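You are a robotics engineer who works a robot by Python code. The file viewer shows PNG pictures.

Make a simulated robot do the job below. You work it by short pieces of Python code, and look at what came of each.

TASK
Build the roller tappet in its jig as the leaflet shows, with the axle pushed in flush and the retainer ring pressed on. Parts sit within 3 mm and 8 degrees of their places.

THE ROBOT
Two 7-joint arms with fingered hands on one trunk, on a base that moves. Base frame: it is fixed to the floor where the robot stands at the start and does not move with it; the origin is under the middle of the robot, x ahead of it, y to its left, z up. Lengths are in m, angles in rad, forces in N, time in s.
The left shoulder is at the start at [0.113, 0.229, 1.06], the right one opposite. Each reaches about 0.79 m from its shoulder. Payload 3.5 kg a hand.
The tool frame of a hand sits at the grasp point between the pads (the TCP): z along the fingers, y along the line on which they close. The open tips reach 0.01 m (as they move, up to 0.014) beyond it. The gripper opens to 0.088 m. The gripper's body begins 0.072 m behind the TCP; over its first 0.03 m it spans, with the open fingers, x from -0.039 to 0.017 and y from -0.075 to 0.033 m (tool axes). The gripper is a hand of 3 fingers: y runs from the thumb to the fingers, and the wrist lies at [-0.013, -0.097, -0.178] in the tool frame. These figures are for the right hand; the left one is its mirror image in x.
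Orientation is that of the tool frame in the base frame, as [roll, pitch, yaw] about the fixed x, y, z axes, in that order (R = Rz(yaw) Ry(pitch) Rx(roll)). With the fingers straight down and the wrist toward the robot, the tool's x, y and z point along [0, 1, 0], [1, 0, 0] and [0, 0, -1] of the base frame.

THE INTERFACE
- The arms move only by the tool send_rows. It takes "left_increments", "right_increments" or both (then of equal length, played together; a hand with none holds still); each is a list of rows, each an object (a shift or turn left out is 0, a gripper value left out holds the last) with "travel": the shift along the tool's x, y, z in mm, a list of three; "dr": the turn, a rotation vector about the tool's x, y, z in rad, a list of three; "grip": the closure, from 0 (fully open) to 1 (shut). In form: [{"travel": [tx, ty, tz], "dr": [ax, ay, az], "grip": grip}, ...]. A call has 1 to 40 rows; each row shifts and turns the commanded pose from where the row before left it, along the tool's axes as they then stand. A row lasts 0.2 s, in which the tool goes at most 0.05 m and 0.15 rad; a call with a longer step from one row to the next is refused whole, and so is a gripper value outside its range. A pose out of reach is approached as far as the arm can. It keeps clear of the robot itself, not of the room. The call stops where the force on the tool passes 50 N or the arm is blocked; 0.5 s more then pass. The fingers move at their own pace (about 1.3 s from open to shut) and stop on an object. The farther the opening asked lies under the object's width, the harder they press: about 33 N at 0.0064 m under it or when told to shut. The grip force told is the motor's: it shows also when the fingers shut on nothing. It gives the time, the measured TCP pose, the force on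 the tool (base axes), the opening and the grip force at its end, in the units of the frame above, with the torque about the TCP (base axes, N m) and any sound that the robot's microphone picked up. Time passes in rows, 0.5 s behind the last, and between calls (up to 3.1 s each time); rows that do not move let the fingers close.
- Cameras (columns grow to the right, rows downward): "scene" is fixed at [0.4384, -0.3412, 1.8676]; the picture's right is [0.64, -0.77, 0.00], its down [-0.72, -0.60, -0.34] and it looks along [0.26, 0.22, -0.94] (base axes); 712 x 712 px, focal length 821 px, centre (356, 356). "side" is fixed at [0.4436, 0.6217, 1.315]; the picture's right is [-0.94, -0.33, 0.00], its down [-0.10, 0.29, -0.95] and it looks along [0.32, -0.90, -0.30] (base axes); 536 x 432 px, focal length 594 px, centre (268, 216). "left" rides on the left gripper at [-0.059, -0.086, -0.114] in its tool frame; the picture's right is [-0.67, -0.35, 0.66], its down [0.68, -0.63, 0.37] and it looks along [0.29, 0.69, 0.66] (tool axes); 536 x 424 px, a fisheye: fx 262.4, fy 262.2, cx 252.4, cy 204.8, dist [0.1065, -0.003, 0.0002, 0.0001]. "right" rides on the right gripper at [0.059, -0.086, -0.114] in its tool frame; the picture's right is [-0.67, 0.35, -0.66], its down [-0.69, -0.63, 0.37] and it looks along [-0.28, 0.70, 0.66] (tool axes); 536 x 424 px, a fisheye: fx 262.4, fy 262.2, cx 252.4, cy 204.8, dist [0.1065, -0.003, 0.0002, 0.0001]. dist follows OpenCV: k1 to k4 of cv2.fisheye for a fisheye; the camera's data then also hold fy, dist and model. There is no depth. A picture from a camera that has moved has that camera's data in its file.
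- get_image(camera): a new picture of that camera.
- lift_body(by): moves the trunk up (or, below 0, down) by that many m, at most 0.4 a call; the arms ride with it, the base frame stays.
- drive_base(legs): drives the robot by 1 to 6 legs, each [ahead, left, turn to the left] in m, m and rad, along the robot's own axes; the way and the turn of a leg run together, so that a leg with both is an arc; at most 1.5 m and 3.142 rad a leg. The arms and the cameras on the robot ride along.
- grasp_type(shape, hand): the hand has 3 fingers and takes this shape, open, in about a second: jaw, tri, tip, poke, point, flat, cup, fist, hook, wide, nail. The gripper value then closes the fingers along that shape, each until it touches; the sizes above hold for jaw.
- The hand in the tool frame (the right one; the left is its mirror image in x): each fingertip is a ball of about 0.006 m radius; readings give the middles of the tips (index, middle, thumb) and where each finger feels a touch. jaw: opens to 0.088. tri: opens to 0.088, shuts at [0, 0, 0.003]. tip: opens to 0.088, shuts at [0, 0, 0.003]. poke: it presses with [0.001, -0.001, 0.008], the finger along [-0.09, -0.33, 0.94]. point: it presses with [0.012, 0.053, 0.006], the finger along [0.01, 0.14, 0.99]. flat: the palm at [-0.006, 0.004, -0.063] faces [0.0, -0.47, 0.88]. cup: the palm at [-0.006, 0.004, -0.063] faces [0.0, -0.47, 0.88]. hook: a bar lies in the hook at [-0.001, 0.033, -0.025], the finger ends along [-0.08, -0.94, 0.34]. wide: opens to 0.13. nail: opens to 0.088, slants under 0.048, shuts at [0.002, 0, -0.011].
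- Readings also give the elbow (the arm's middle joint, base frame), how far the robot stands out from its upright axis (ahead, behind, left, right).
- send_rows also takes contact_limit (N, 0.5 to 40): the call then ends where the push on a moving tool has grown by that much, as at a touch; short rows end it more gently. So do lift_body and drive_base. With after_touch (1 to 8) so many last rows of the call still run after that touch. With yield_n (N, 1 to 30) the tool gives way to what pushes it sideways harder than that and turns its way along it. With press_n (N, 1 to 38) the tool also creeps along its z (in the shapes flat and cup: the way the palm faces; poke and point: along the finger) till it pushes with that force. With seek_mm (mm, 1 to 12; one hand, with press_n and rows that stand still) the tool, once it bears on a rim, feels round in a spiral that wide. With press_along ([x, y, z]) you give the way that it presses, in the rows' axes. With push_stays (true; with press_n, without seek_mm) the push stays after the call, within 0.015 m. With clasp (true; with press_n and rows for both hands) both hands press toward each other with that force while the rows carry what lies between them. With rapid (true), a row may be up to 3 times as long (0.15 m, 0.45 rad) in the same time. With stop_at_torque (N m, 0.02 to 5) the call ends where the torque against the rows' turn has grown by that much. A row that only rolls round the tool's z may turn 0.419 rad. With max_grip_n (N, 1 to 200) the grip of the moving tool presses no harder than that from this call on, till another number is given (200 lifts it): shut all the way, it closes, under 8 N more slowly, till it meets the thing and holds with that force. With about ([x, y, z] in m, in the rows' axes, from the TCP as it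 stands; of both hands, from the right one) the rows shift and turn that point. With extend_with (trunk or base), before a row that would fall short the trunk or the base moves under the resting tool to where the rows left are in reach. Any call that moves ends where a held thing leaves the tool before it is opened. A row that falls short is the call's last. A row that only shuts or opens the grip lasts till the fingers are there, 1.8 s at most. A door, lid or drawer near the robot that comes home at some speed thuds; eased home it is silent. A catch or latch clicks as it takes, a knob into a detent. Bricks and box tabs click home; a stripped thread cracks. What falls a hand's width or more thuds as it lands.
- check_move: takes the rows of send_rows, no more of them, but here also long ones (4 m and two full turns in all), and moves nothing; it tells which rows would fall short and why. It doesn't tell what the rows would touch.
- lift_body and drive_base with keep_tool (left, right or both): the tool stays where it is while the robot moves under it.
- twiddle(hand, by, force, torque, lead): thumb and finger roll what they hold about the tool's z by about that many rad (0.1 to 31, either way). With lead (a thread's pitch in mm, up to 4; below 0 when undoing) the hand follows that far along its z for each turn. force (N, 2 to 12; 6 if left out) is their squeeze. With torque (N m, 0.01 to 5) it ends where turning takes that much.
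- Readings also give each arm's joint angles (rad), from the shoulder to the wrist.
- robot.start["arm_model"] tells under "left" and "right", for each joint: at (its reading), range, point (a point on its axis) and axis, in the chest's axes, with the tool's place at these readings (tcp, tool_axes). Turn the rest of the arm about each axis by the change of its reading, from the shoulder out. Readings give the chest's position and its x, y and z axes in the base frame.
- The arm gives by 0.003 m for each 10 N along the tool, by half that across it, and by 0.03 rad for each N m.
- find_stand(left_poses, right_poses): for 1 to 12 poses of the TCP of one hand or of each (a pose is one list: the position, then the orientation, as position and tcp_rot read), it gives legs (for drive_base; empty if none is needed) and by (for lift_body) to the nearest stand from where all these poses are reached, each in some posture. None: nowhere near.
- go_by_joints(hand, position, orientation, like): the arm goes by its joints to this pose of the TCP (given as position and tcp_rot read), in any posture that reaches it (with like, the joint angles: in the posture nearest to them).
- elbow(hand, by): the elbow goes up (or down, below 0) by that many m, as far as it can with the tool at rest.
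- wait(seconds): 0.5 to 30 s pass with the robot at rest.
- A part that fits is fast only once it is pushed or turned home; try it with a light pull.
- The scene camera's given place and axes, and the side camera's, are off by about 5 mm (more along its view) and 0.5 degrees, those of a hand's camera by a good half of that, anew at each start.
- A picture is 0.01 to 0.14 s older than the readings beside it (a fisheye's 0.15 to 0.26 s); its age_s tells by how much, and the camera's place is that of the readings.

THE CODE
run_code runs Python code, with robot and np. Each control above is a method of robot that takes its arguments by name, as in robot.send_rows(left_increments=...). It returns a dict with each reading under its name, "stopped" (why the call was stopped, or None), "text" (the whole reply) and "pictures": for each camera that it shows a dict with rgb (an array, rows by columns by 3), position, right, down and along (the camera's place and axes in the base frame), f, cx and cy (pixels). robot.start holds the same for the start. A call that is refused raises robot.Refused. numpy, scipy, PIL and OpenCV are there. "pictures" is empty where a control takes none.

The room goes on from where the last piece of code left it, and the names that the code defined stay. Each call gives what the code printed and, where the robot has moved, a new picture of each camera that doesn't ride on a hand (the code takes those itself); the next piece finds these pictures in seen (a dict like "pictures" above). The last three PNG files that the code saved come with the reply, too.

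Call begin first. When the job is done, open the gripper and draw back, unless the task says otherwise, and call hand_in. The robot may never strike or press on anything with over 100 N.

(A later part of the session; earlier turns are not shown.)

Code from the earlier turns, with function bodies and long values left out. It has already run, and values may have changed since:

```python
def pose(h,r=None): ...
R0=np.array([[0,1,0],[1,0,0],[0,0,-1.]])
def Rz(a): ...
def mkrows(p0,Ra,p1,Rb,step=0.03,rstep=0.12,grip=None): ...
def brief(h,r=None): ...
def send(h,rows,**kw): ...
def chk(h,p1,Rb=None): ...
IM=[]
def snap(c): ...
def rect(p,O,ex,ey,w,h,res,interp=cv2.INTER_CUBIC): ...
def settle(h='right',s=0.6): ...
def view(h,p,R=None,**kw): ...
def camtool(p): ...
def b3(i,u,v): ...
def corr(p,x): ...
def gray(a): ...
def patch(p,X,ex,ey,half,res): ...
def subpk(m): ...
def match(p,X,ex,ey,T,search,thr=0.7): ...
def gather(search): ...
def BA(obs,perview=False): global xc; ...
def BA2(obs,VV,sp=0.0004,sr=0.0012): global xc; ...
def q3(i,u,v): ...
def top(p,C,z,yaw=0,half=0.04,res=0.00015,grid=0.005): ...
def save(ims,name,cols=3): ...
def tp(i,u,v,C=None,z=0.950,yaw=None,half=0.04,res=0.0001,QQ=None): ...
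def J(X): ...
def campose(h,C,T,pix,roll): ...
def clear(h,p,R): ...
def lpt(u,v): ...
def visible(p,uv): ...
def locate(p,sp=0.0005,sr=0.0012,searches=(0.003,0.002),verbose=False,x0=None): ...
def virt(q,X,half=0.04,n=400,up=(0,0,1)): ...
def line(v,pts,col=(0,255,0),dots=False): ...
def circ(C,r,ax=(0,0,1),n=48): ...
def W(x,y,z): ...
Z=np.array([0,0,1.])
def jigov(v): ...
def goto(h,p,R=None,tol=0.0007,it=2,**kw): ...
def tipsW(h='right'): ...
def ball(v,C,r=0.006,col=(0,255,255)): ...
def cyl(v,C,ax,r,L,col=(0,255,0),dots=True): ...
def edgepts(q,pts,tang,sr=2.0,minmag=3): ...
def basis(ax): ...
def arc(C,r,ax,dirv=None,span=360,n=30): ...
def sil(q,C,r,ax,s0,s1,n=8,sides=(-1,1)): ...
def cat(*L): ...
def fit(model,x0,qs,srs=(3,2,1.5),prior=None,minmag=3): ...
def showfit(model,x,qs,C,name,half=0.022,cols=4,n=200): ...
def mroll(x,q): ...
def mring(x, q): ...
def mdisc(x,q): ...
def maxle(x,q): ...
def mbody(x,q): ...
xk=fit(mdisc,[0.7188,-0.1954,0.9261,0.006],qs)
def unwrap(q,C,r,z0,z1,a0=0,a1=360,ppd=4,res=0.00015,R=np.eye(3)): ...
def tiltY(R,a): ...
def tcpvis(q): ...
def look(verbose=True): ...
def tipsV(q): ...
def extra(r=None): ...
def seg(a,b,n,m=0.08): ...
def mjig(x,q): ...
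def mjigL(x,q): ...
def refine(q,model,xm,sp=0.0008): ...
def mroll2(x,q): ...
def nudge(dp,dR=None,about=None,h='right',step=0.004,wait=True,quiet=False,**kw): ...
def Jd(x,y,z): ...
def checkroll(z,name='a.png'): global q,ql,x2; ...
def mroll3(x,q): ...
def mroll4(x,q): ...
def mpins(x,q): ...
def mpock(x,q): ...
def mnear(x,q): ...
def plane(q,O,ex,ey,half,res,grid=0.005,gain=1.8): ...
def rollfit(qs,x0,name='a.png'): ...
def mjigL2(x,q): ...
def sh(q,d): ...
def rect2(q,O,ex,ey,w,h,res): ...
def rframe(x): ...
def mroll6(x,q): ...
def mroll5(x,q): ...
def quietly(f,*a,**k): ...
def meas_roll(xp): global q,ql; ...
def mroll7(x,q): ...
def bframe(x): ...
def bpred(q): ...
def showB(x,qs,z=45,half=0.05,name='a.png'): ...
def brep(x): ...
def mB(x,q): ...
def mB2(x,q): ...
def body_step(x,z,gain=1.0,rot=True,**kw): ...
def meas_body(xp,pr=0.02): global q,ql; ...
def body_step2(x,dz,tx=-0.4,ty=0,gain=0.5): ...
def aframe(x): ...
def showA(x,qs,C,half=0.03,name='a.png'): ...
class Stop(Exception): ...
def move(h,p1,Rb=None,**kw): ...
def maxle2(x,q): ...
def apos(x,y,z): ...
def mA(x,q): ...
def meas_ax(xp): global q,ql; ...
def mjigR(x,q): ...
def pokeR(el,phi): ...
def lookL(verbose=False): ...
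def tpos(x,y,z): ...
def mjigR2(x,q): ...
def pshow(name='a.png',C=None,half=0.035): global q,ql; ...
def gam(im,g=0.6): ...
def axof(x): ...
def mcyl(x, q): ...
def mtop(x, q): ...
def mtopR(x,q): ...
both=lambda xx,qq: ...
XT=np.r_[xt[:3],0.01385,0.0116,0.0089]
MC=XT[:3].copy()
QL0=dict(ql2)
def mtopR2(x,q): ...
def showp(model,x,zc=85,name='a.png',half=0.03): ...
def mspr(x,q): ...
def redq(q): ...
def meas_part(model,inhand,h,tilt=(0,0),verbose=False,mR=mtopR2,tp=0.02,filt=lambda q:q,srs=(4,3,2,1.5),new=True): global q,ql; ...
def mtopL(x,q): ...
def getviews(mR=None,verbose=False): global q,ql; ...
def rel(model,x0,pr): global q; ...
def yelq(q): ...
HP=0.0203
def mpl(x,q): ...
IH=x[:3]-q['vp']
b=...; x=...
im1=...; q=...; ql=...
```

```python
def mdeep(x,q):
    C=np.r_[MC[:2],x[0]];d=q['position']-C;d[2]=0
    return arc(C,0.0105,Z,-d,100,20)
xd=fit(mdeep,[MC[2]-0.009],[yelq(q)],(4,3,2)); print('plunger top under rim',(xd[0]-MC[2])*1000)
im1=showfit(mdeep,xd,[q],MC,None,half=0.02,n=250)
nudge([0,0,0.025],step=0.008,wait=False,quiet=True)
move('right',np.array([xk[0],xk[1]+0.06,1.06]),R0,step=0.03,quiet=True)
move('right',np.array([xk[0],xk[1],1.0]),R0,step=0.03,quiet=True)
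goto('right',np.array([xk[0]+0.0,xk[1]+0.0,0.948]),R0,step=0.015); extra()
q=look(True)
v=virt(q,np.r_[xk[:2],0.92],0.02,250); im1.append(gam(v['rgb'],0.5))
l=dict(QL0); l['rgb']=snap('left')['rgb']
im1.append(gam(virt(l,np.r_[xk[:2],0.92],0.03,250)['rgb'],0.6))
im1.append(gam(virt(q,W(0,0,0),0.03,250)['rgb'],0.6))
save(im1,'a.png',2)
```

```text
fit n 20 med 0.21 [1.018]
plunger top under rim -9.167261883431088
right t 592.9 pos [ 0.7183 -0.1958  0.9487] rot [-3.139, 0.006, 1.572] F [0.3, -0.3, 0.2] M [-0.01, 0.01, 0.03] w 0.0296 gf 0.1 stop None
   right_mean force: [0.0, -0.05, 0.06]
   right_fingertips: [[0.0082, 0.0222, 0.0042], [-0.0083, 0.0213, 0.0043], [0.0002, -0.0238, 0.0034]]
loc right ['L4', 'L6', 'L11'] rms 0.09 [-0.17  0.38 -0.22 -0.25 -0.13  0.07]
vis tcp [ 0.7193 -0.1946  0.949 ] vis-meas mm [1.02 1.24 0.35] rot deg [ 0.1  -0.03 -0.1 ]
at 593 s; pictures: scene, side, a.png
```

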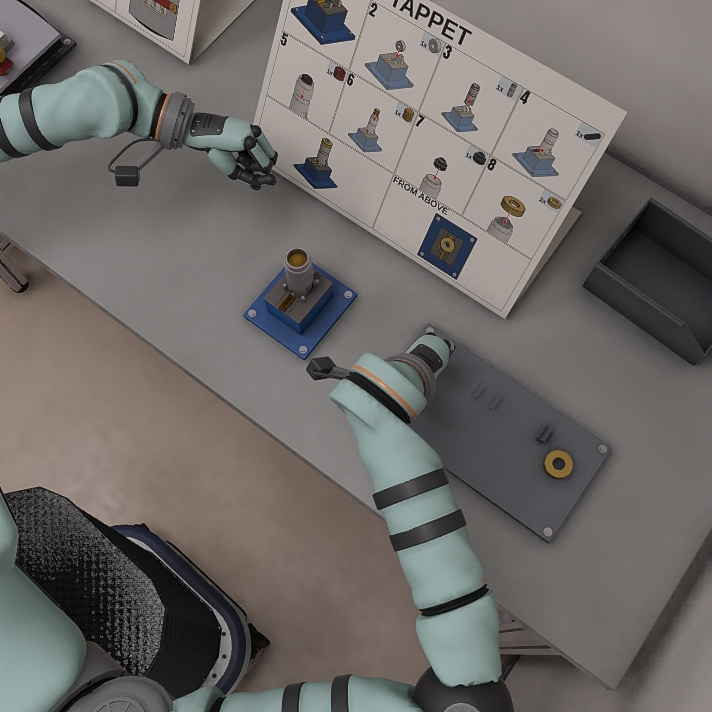

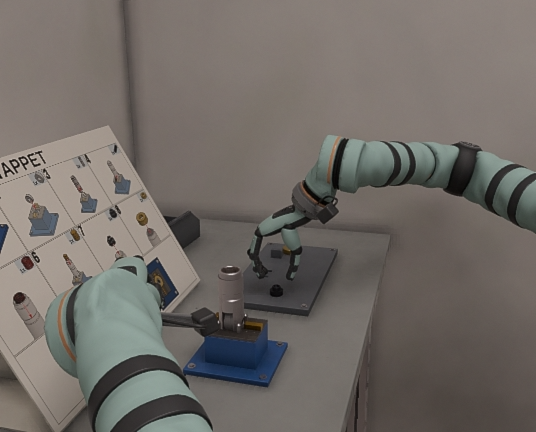

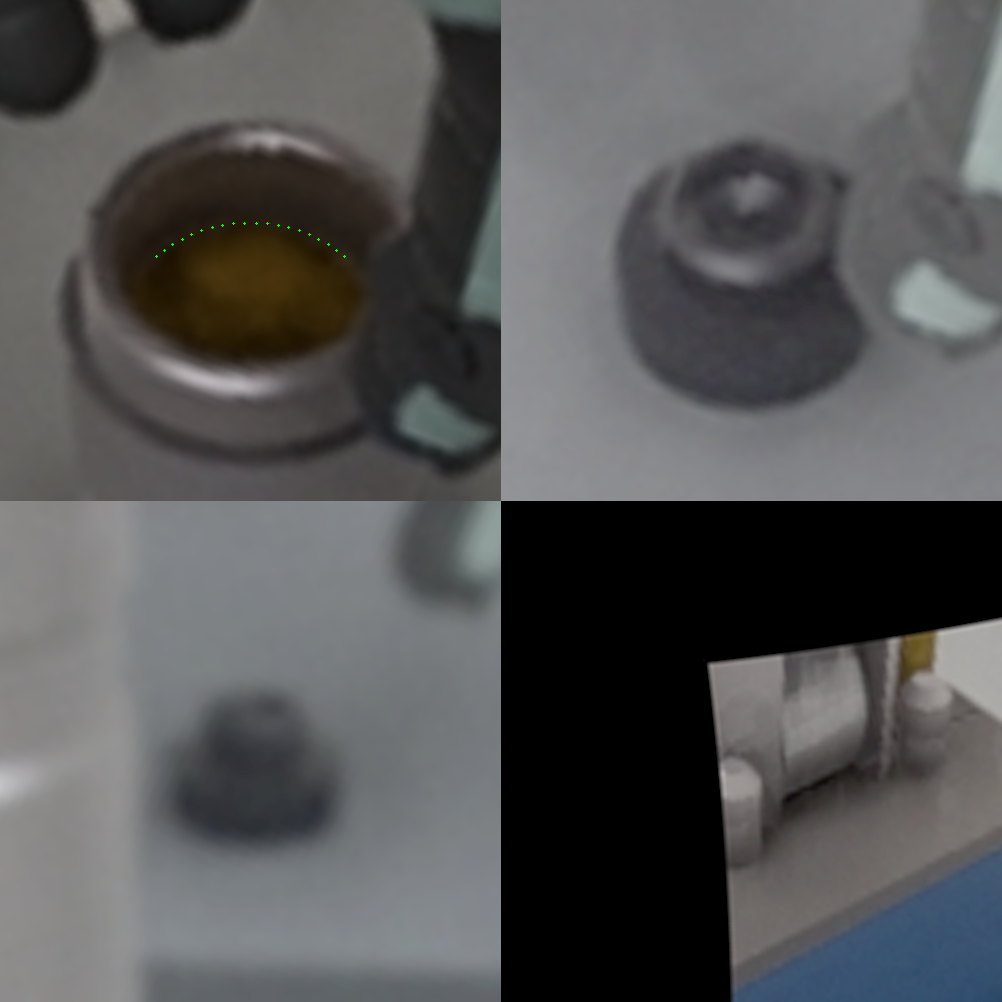

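```python
ZT=0.9124
def msk0(x,q): # cx,cy,rf,hf,rn,H
    B=np.r_[x[:2],ZT];rf,hf,rn,H=x[2:6];d=q['position']-B;d[2]=0
    if q['cam']=='left':
        return cat(arc(B,rf,Z,d,150,12),sil(q,B,rf,Z,0.001,hf-0.001,3),sil(q,B,rn,Z,hf+0.005,H-0.0005,3),arc(B+Z*H,rn,Z,-d,130,8))
    return cat(arc(B,rf,Z,d,160,20),sil(q,B,rf,Z,0.001,hf-0.001,5,(-1,)),arc(B+Z*hf,rf,Z,Rz(62)@-d,50,10),arc(B+Z*H,rn,Z,-d,90,10))
x=fit(msk0,[xk[0],xk[1],0.0107,0.0065,0.0064,0.014],[q],(3,2,1.5),prior=[.003,.003,.001,.002,.0005,.002],minmag=1.5)
xk0=x.copy()
def gq(q,g=0.5):
    q2=dict(q);q2['rgb']=gam(q['rgb'],g);return q2
ims=showfit(msk0,x,[gq(q),gq(l)],np.r_[x[:2],0.92],None,half=0.018,n=250)
qs=[p for p in IM if p['cam']=='left']
for p in qs[-40:]:
    if abs(p['tp'][2]-0.978)<0.003: last=p
print(last['id'])
ims+=showfit(msk0,x,[gq(locate(last,0.0015,0.002,searches=(0.007,0.003,0.002)))],np.r_[x[:2],0.92],None,half=0.018,n=250)
v=virt(gq(q),np.r_[x[:2],0.92],0.018,250);a=v['rgb'].astype(float);ims.append(np.clip((a-55)*3,0,255).astype(np.uint8))
save(ims,'a.png',2)
```

```text
fit n 50 med 0.08 [ 0.7189 -0.195   0.0107  0.0079  0.0063  0.0135]
250
at 593 s; pictures: a.png
```

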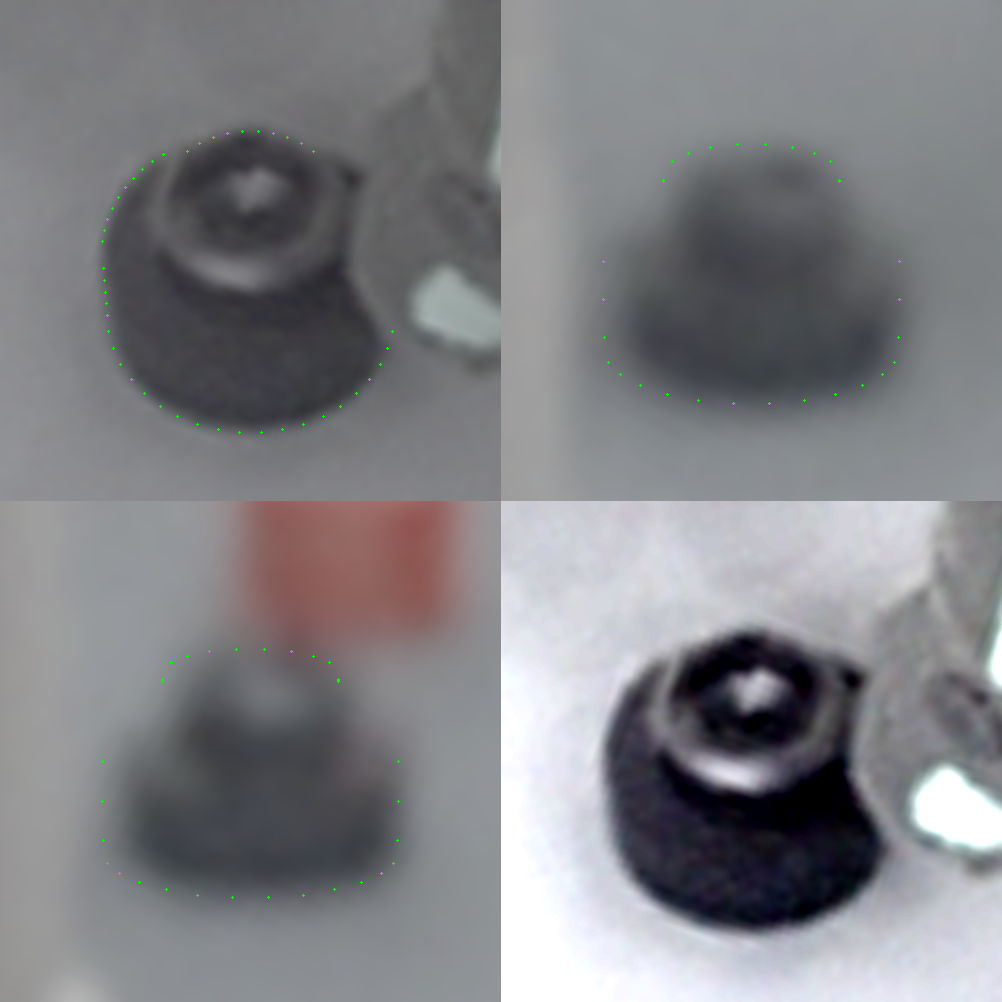

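```python
ls=[p for p in IM if p['cam']=='left' and 190<p['id']<251]
print([p['id'] for p in ls])
ims=[]
for p in ls[::max(1,len(ls)//6)][:6]:
    ims.append(virt(p,W(-30,0,25),0.035,160)['rgb'])
while len(ims)%3: ims.append(ims[-1])
save(ims,'a.png',3)
```

```text
[191, 217, 219, 221, 223, 225, 228, 229, 231, 233, 235, 237, 239, 241, 243, 245, 247, 249, 250]
at 593 s; pictures: a.png
```

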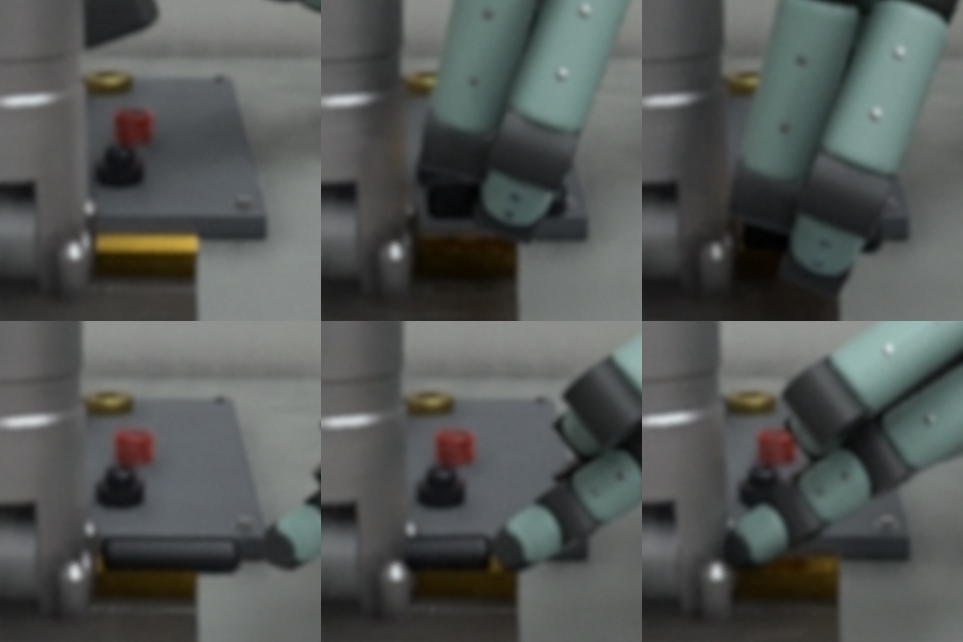

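```python
def msk1(x,q):
    B=np.r_[x[:2],ZT];rf,hf,rn,H=xk0[2:6];d=q['position']-B;d[2]=0
    return cat(arc(B,rf,Z,Rz(-25)@d,120,20),sil(q,B,rf,Z,0.001,hf-0.001,5,(-1,)),arc(B+Z*hf,rf,Z,Rz(62)@-d,50,10),arc(B+Z*H,rn,Z,-d,90,10))
def relk():
    global q
    q=look(False)
    x=quietly(fit,msk1,xk0[:2],[gq(q)],(3,2,1.5),prior=[.003,.003])
    d=(np.r_[x[:2],ZT]-q['vp'])*1000;print('base-vp',d.round(2),'vp',q['vp']);return x,d
want=np.array([-0.2,-0.4,-10.5])
x,d=relk()
nudge((d-want)/1000+[0,0,0.008],dR=R0@pose('right')[1].T,step=0.004,contact_limit=3)
x,d=relk()
nudge((d-want)/1000*[0.7,0.7,1],step=0.002,contact_limit=2.5)
x,d=relk()
im1=showfit(msk1,x,[gq(q,0.7)],np.r_[x[:2],0.92],None,half=0.03,n=250)
r=nudge([0,0,-0.003],step=0.0005,contact_limit=2)
x,d=relk()
im1+=showfit(msk1,x,[gq(q,0.7)],np.r_[x[:2],0.92],None,half=0.03,n=250)
save(im1,'a.png',2); extra()
```

```text
base-vp [ -0.44  -0.58 -36.65] vp [ 0.7193 -0.1946  0.949 ]
right t 595.0 pos [ 0.7192 -0.1943  0.9302] rot [3.14, 0.001, 1.571] F [0.0, 0.1, -0.2] M [0.01, 0.01, 0.01] w 0.0296 gf 0.0 stop None
   meanF [-0.04, -0.01, 0.12]
base-vp [  0.14  -0.96 -18.55] vp [ 0.7189 -0.1946  0.931 ]
right t 596.9 pos [ 0.718  -0.1954  0.9228] rot [3.14, 0.001, 1.571] F [-0.6, -0.2, -0.1] M [0.0, -0.03, 0.01] w 0.0297 gf 0.1 stop None
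   meanF [0.09, 0.11, -0.01]
base-vp [  0.11   0.02 -10.26] vp [ 0.7184 -0.1951  0.9227]
STOP stopped in row 6 (right hand): the force on the tool changed by as much as was asked; the commanded pose now lies on the row's line, as far along as the tool got
right t 599.2 pos [ 0.718  -0.1952  0.9223] rot [3.14, 0.001, 1.571] F [-0.3, -0.1, 0.4] M [0.02, 0.01, 0.0] w 0.0308 gf 0.1 stop None
   meanF [-0.02, -0.14, -0.13]
base-vp [ 0.62 -0.11 -9.68] vp [ 0.7183 -0.1955  0.9221]
   right_mean force: [-0.02, -0.14, -0.13]
   right_fingertips: [[0.0082, 0.0222, 0.0042], [-0.0075, 0.0207, 0.0036], [0.0002, -0.0238, 0.0034]]
at 599 s; pictures: scene, side, a.png
```

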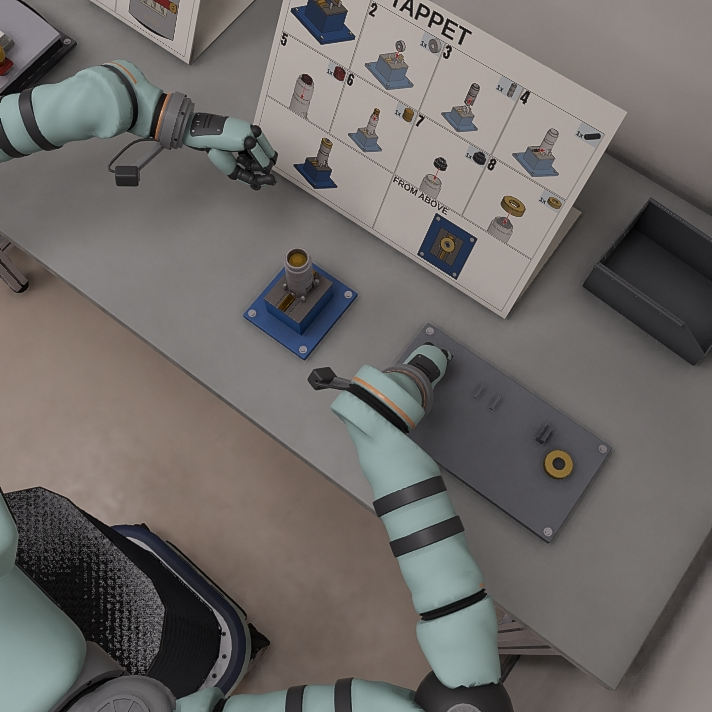

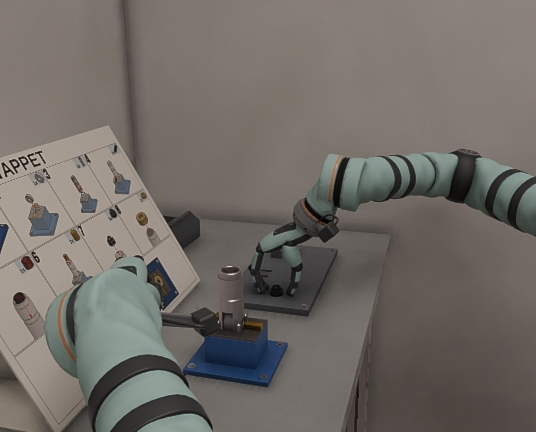

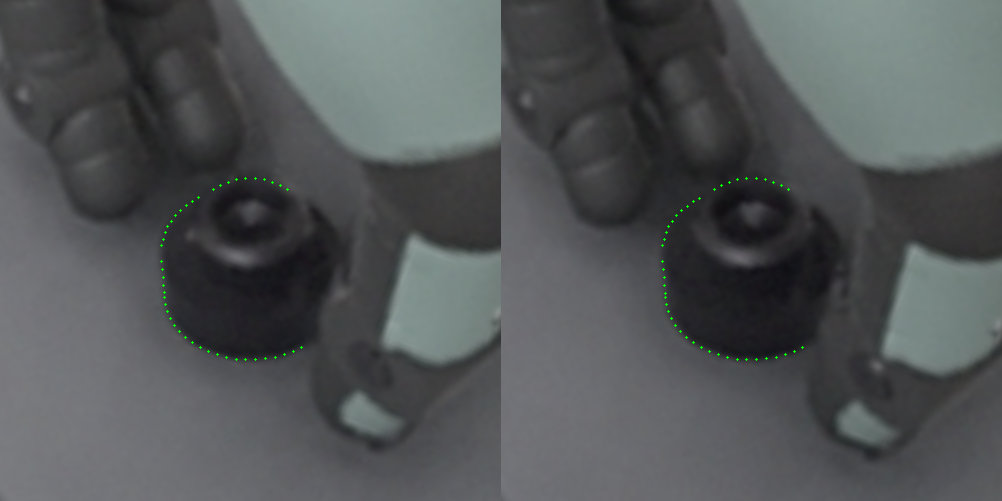

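```python
r=send('right',[{'grip':1.0}],max_grip_n=5.5); settle('right',0.8); brief('right'); extra()
x,d=relk()
im1=showfit(msk1,x,[gq(q,0.7)],np.r_[x[:2],0.92],None,half=0.03,n=250)
nudge([0,0,0.004],step=0.002); settle('right',1.5); extra()
q=look(False)
im1+=[virt(gq(q,0.7),np.r_[x[:2],0.924],0.03,250)['rgb']]
save(im1,'a.png',2)
```

```text
right t 601.5 pos [ 0.718  -0.1952  0.9224] rot [3.14, 0.001, 1.571] F [1.3, 0.7, 0.5] M [0.01, 0.0, 0.01] w 0.0151 gf 4.8 stop None
   right_mean force: [0.26, -0.06, -0.09]
   right_fingertips: [[0.0084, 0.0125, 0.004], [-0.0079, 0.0139, 0.0028], [0.0001, -0.0162, 0.0022]]
   right_touch: [[0.0063, 0.0081, 0.0037], [-0.0048, 0.0091, 0.0035], [0.001, -0.0108, 0.002]]
base-vp [-0.45 -0.5  -9.63] vp [ 0.7184 -0.1955  0.922 ]
right t 603.1 pos [ 0.7187 -0.195   0.9268] rot [3.14, 0.001, 1.571] F [0.3, 0.1, -0.3] M [-0.01, 0.0, -0.02] w 0.014 gf 5.6 stop None
   meanF [0.07, -0.06, -0.18]
   right_mean force: [-0.14, -0.11, -0.37]
   right_fingertips: [[0.0084, 0.0125, 0.004], [-0.0082, 0.0134, 0.0035], [0.0001, -0.0162, 0.0022]]
   right_touch: [[0.0055, 0.0083, 0.0038], [-0.0054, 0.0093, 0.0046], [0.0004, -0.0113, 0.0026]]
at 605 s; pictures: scene, side, a.png
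```

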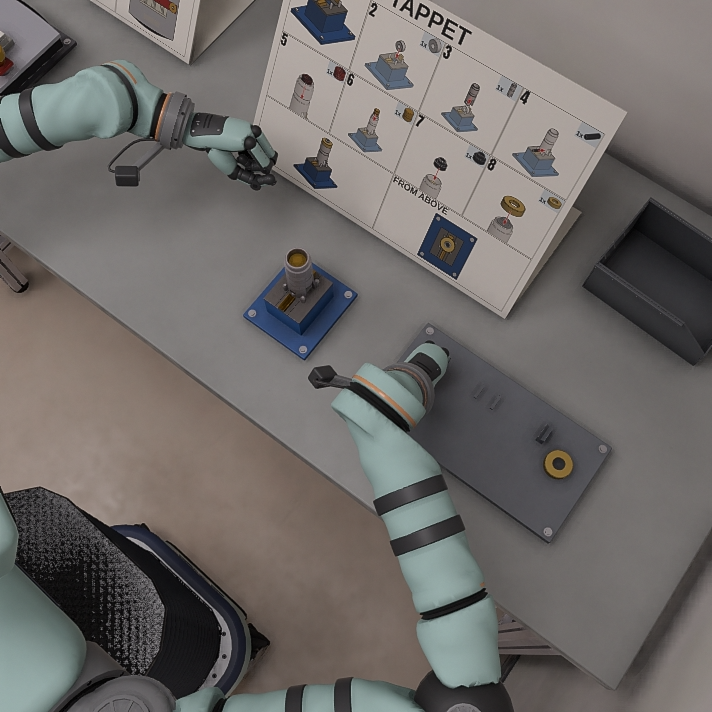

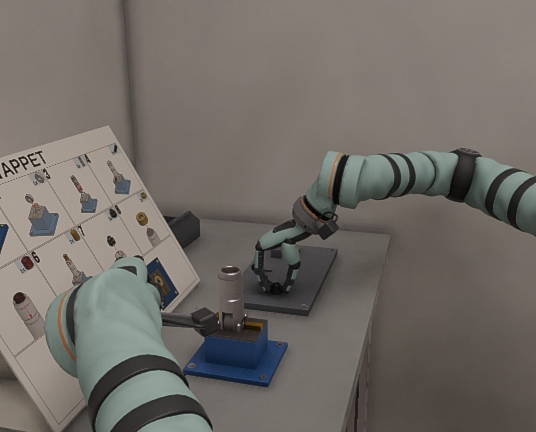

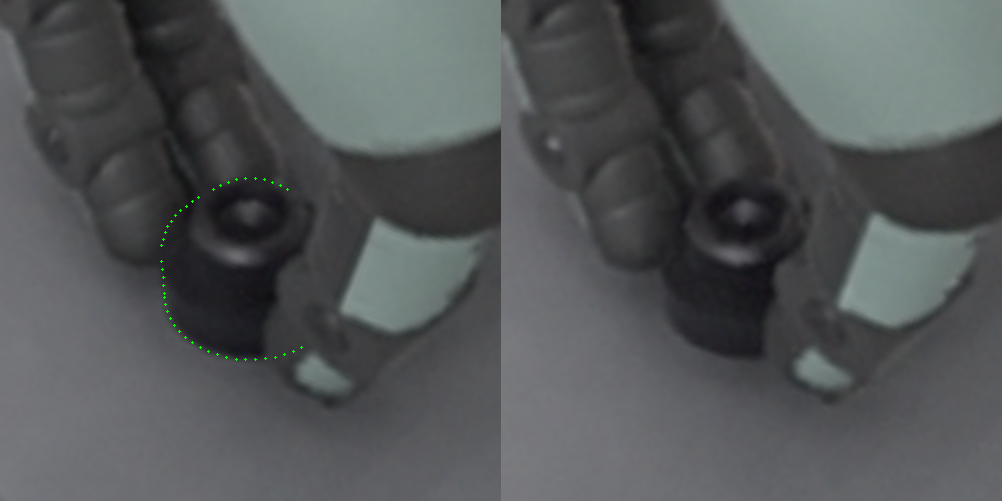

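```python
p,R=pose('right')
move('right',np.array([p[0],p[1],0.96]),R0,step=0.006,quiet=True)
move('right',np.array([p[0],p[1],1.06]),R0,step=0.012,quiet=True)
move('right',np.array([MC[0],MC[1]+0.0005,1.06]),R0,step=0.012,quiet=True)
goto('right',np.array([MC[0],MC[1]+0.0005,1.049]),R0,step=0.004); extra()
q,ql=getviews(verbose=True)
save([virt(gq(qq,0.7),W(0,0,90),0.027,280)['rgb'] for qq in (q,ql)],'a.png',2)
```

```text
right t 616.0 pos [ 0.7155 -0.0077  1.051 ] rot [-3.139, 0.002, 1.566] F [0.6, 0.4, 0.5] M [0.0, 0.01, 0.04] w 0.0141 gf 5.7 stop None
   right_mean force: [-0.28, 0.2, -0.29]
   right_fingertips: [[0.0084, 0.0125, 0.004], [-0.0068, 0.0128, 0.0029], [-0.0001, -0.0164, 0.0023]]
   right_touch: [[0.006, 0.0082, 0.0044], [-0.0052, 0.0091, 0.0029], [0.001, -0.0109, 0.0033]]
left shift mm [ 0.01 -0.01  0.02] (np.float64(-0.017830027267336845), np.float64(-0.05813245847821236), np.float32(0.9417279))
at 616 s; pictures: scene, side, a.png
```

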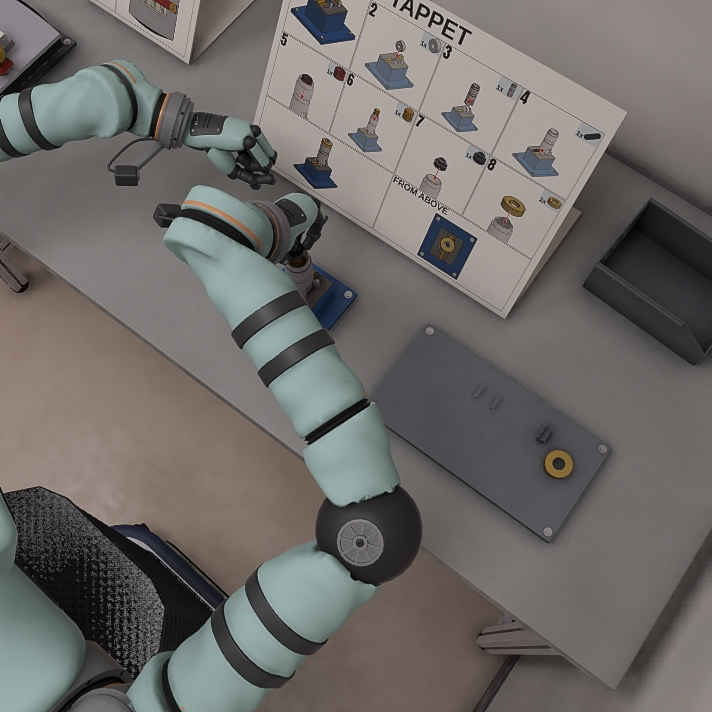

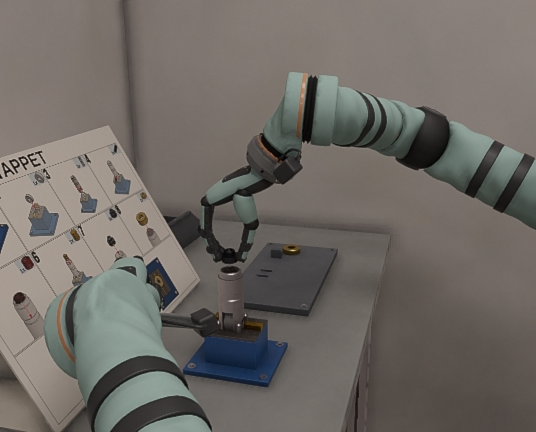

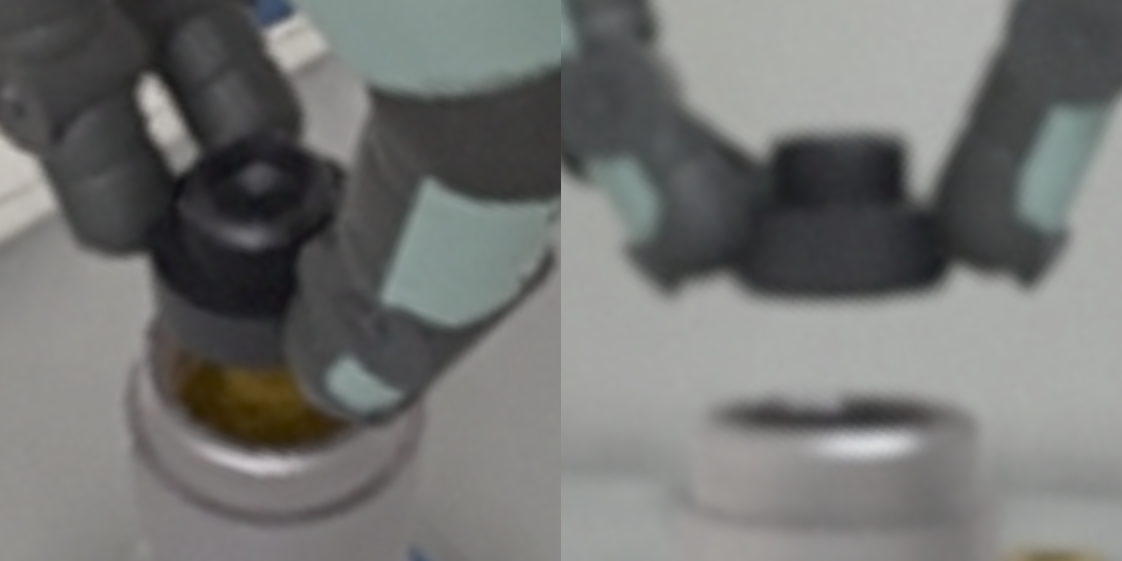

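```python
HK=0.0143
def msk(x,q):
    C=x[:3];ax=axof(x);rf=0.0107;rn=0.0066;d=q['position']-C;d[2]=0;B=C-ax*HK
    if q['cam']=='left':
        return cat(sil(q,C,rn,ax,-0.005,-0.0015,8,(1,)),sil(q,C,rn,ax,-0.002,-0.001,2,(-1,)),arc(B,rf-0.0003,ax,d,130,16),arc(C,rn-0.0007,ax,-d,100,8))
    return cat(arc(B+ax*0.0003,rf,ax,Rz(-35)@d,90,16),sil(q,B,rf,ax,0.001,0.005,6,(-1,)),arc(B+ax*0.0137,0.0063,ax,-d,90,10))
IH=np.array([-0.0006,-0.0003,0.0045])
x,b=meas_part(msk,IH,HK,new=False,srs=(3,2,1.5),filt=lambda q:gq(q,0.6),tp=0.005)
im1=showfit(lambda xx,qq: cat(mtopR2(XT,qq),msk(x,qq)),x,[gq(q,.7),gq(ql,.7)],W(0,0,88),None,half=0.027,n=250)
IH=x[:3]-q['vp']
if np.hypot(*b[:2])<3.5:
    nudge(np.r_[-0.8*b[:2],-(b[2]-4)]/1000,step=0.003,contact_limit=2)
    x,b=meas_part(msk,IH,HK,srs=(3,2,1.5),filt=lambda q:gq(q,0.6),tp=0.005)
    im1+=showfit(lambda xx,qq: cat(mtopR2(XT,qq),msk(x,qq)),x,[gq(q,.7),gq(ql,.7)],W(0,0,85),None,half=0.027,n=250)
save(im1,'a.png',2)
```

```text
bottom-mouth [-0.25  1.1  12.46] tilt [-0.  -0.1] in hand [-0.51 -0.51  3.13] F [-0.28, 0.2, -0.29]
right t 617.7 pos [ 0.7169 -0.0097  1.0429] rot [-3.139, 0.002, 1.566] F [-0.1, -0.2, 0.0] M [-0.03, 0.0, 0.0] w 0.0141 gf 5.1 stop None
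   meanF [-0.14, -0.06, -0.47]
bottom-mouth [-0.35  0.39  4.52] tilt [-0.  -0.8] in hand [-0.47 -0.43  3.39] F [-0.14, -0.06, -0.47]
at 618 s; pictures: scene, side, a.png
```

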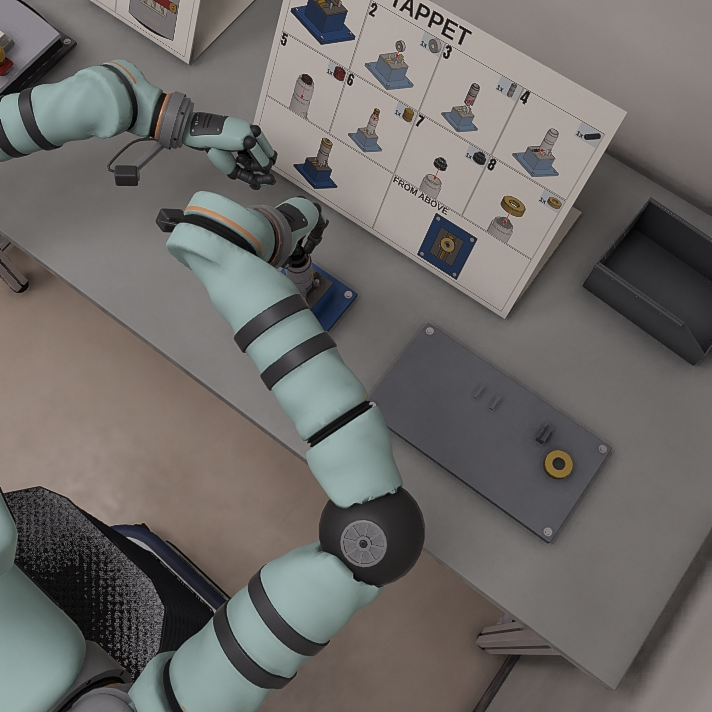

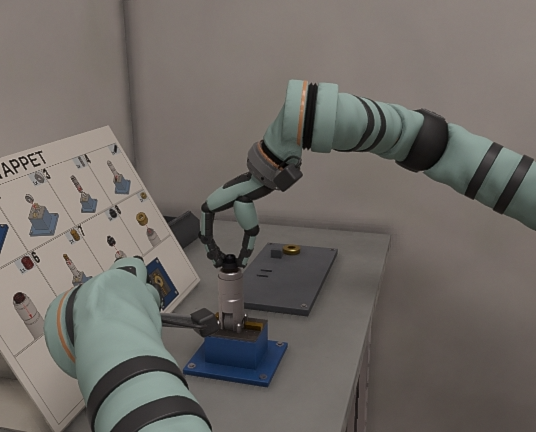

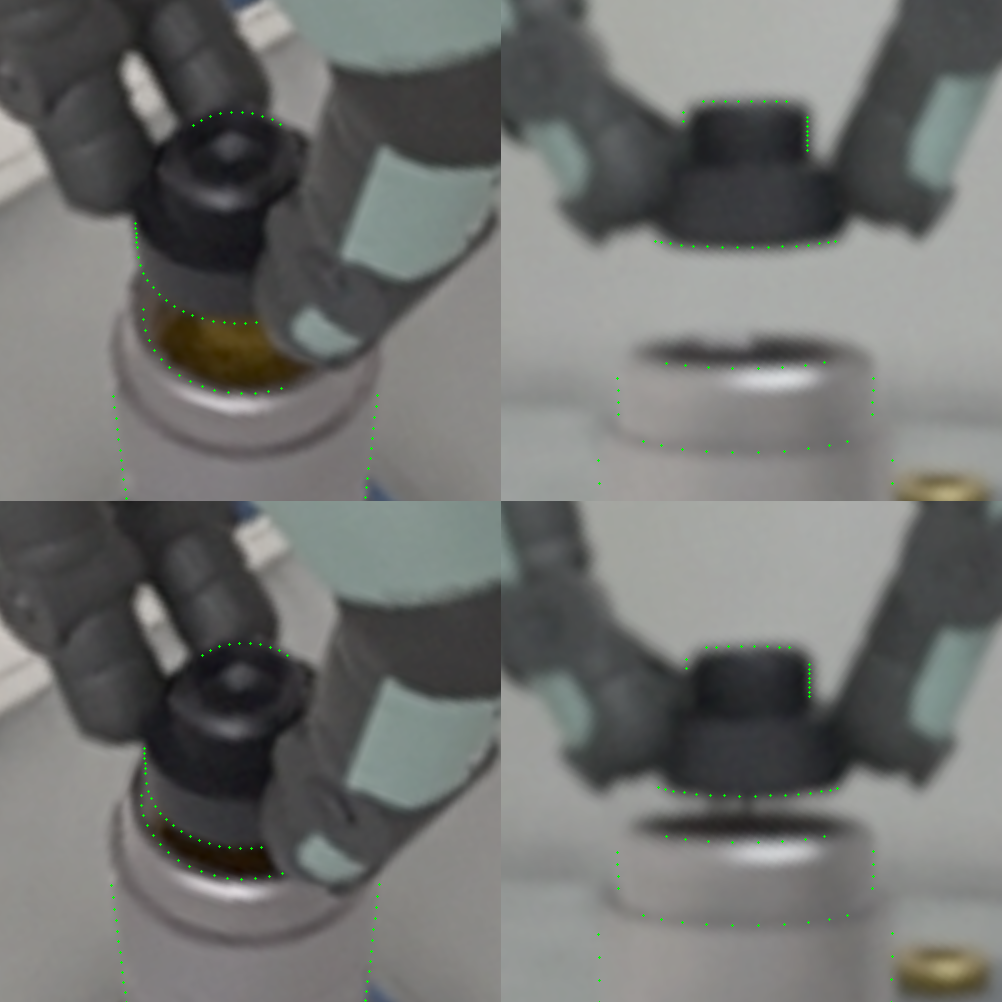

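```python
fk=lambda q:gq(q,0.6)
def msk2(x,q):
    C=x[:3];ax=axof(x);rf=0.0107;rn=0.0066;d=q['position']-C;d[2]=0;B=C-ax*HK
    if q['cam']=='left':
        return cat(sil(q,C,rn,ax,-0.005,-0.0015,10,(1,)),sil(q,C,rn,ax,-0.002,-0.001,3,(-1,)),arc(C,rn-0.0007,ax,-d,100,12))
    return msk(x,q)
nudge(np.r_[-0.7*b[:2],-(b[2]-1.5)]/1000,step=0.001,contact_limit=2)
x,b=meas_part(msk2,IH,HK,srs=(2,1.5),filt=fk,tp=0.002)
for i in range(3):
    if np.hypot(*b[:2])<0.55: break
    nudge(np.r_[-0.6*b[:2],0]/1000,step=0.001,contact_limit=2,quiet=True)
    x,b=meas_part(msk2,IH,HK,srs=(2,1.5),filt=fk,tp=0.002)
im1=showfit(lambda xx,qq: cat(mtopR2(XT,qq),msk(x,qq)),x,[gq(q,.7),gq(ql,.7)],W(0,0,82),None,half=0.027,n=250)
if np.hypot(*b[:2])<0.8:
    r=nudge(np.r_[-0.3*b[:2],-(b[2]+2.5)]/1000,step=0.0007,contact_limit=2)
    x,b=meas_part(msk2,IH,HK,srs=(2,1.5),filt=fk,tp=0.002)
    im1+=[virt(gq(qq,.7),W(0,0,82),0.027,250)['rgb'] for qq in (q,ql)]
save(im1,'a.png',2)
```

```text
right t 619.3 pos [ 0.7159 -0.0098  1.0406] rot [-3.139, 0.002, 1.566] F [-0.1, -0.4, -0.3] M [0.01, 0.01, 0.01] w 0.0141 gf 5.2 stop None
   meanF [-0.28, 0.03, -0.22]
bottom-mouth [ 0.   -0.57  0.92] tilt [0. 0.] in hand [-0.49 -0.71  2.92] F [-0.28, 0.03, -0.22]
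bottom-mouth [-0.72 -0.57  0.68] tilt [0. 0.] in hand [-1.23 -0.7   2.69] F [-0.02, -0.05, -0.1]
bottom-mouth [-0.24 -0.71  1.13] tilt [ 0. -0.] in hand [-0.75 -0.86  3.08] F [0.0, -0.19, -0.14]
bottom-mouth [0.38 0.04 1.02] tilt [-0. -0.] in hand [-0.83 -0.98  3.08] F [0.53, -0.26, -0.52]
STOP stopped in row 5 (right hand): the force on the tool changed by as much as was asked; the commanded pose now lies on the row's line, as far along as the tool got
right t 625.1 pos [ 0.7166 -0.0086  1.0383] rot [-3.139, 0.002, 1.566] F [0.5, 0.2, 0.3] M [-0.01, 0.0, 0.0] w 0.0161 gf 5.3 stop None
   meanF [0.38, -0.07, -0.17]
bottom-mouth [-0.43  1.58 -0.43] tilt [-0. -0.] in hand [-1.03  0.88  3.75] F [0.38, -0.07, -0.17]
at 625 s; pictures: scene, side, a.png
```

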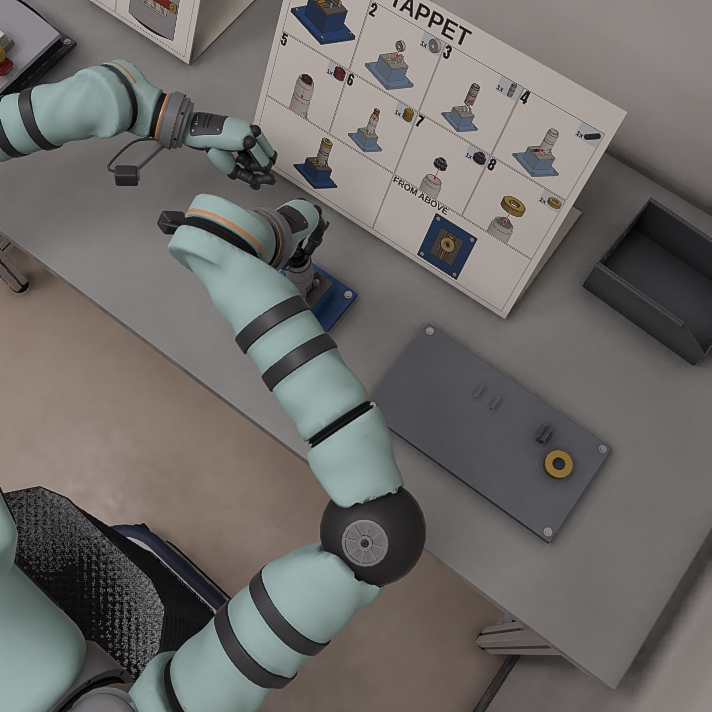

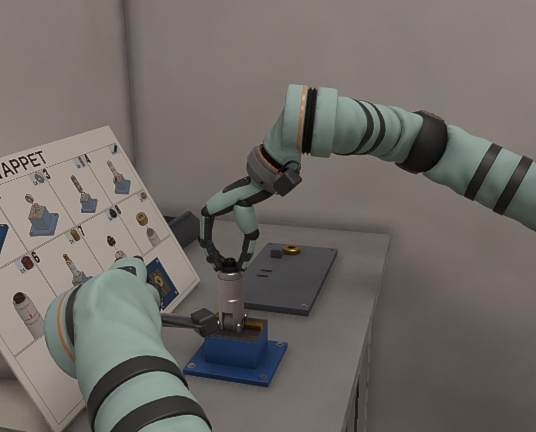

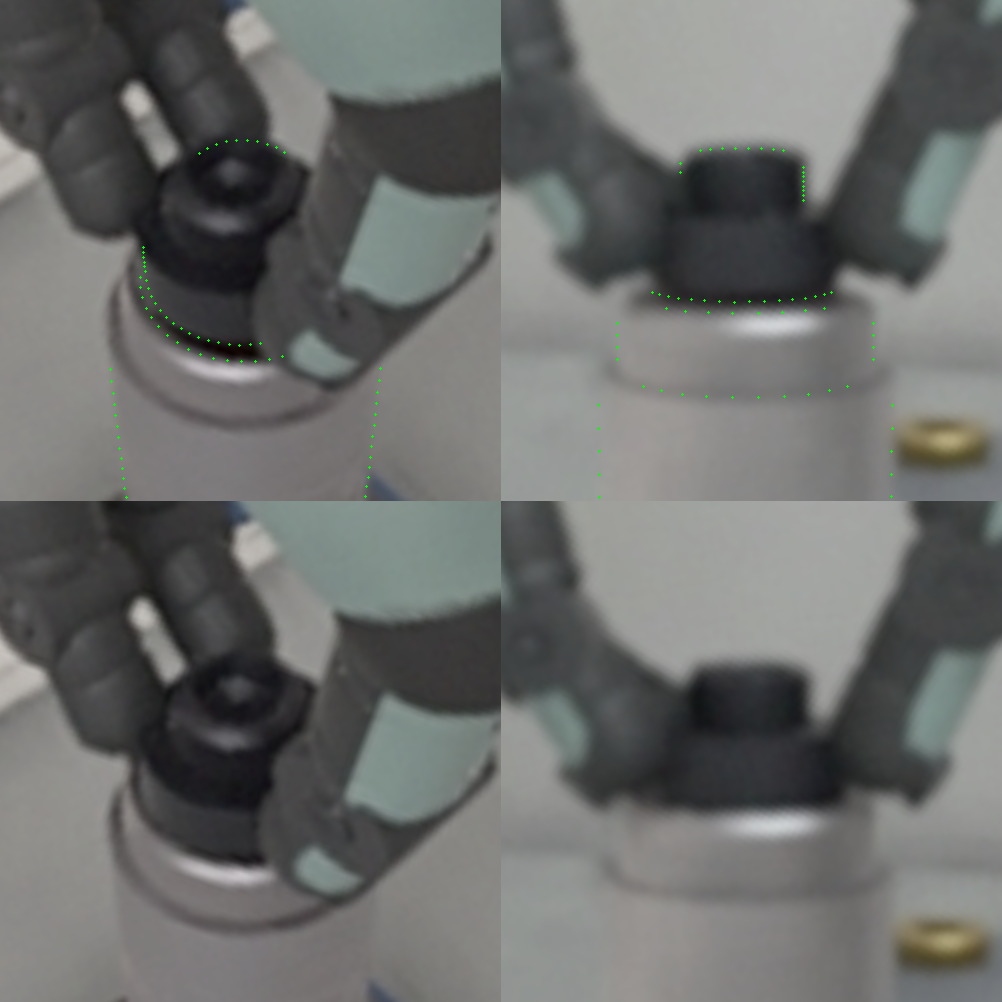

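```python
x,b=meas_part(msk2,IH,HK,srs=(2.5,1.5),filt=fk,tp=0.05)
x,b=meas_part(msk,IH,HK,srs=(2.5,1.5),filt=fk,tp=0.05,new=False)
im1=showfit(lambda xx,qq: cat(mtopR2(XT,qq),msk(x,qq)),x,[gq(q,.6),gq(ql,.6)],W(0,0,81),None,half=0.018,n=280)
im1+=[virt(gq(qq,.5),W(0,0,81),0.018,280)['rgb'] for qq in (q,ql)]
save(im1,'a.png',2); extra()
```

```text
bottom-mouth [-0.4   2.27 -0.1 ] tilt [-0.3 -3.4] in hand [-1.07  0.72  4.05] F [0.38, -0.07, -0.17]
bottom-mouth [-0.47  2.27 -0.14] tilt [ 0.3 -3.2] in hand [-0.99  0.79  4.02] F [0.38, -0.07, -0.17]
   right_mean force: [0.38, -0.07, -0.17]
   right_fingertips: [[0.0079, 0.0116, 0.0027], [-0.0064, 0.0128, 0.0032], [0.0, -0.0161, 0.002]]
   right_touch: [[0.0054, 0.0089, 0.0029], [-0.0047, 0.0091, 0.0028], [0.0013, -0.0106, 0.0025]]
at 625 s; pictures: a.png
```

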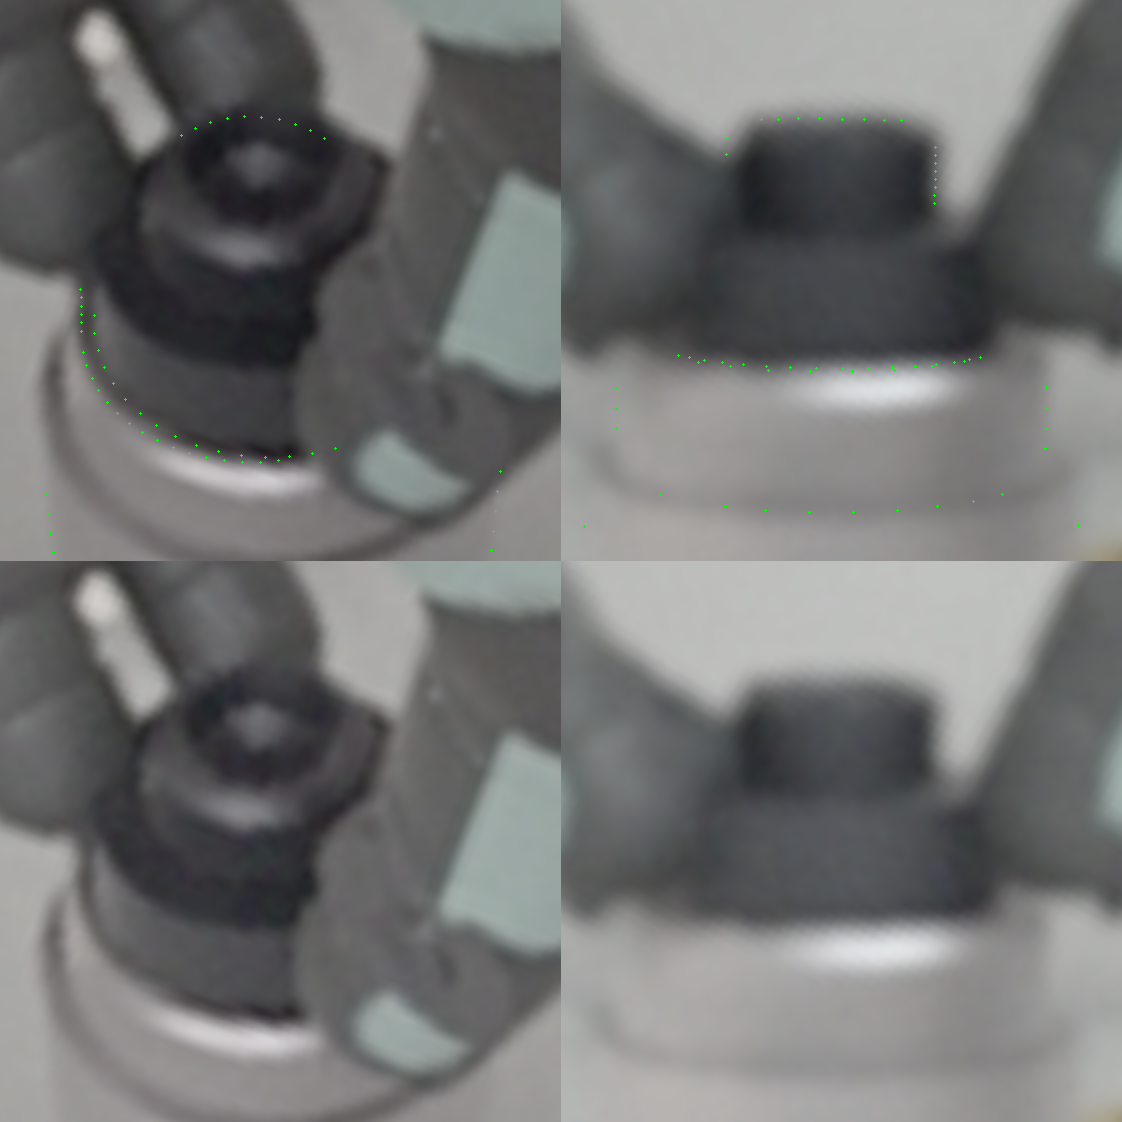

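```python
r=send('right',[{'grip':0.68}]); settle('right',0.8); brief('right'); extra()
q,ql=getviews()
save([virt(gq(qq,.6),W(0,0,79),0.022,280)['rgb'] for qq in (q,ql)],'a.png',2)
```

```text
right t 627.3 pos [ 0.7166 -0.0086  1.0384] rot [-3.139, 0.002, 1.566] F [0.1, -0.4, 0.0] M [-0.01, 0.0, 0.02] w 0.0286 gf 0.1 stop None
   right_mean force: [-0.03, -0.2, 0.15]
   right_fingertips: [[0.0073, 0.0193, 0.0031], [-0.007, 0.0206, 0.003], [-0.0001, -0.0217, 0.0015]]
at 627 s; pictures: scene, side, a.png
```

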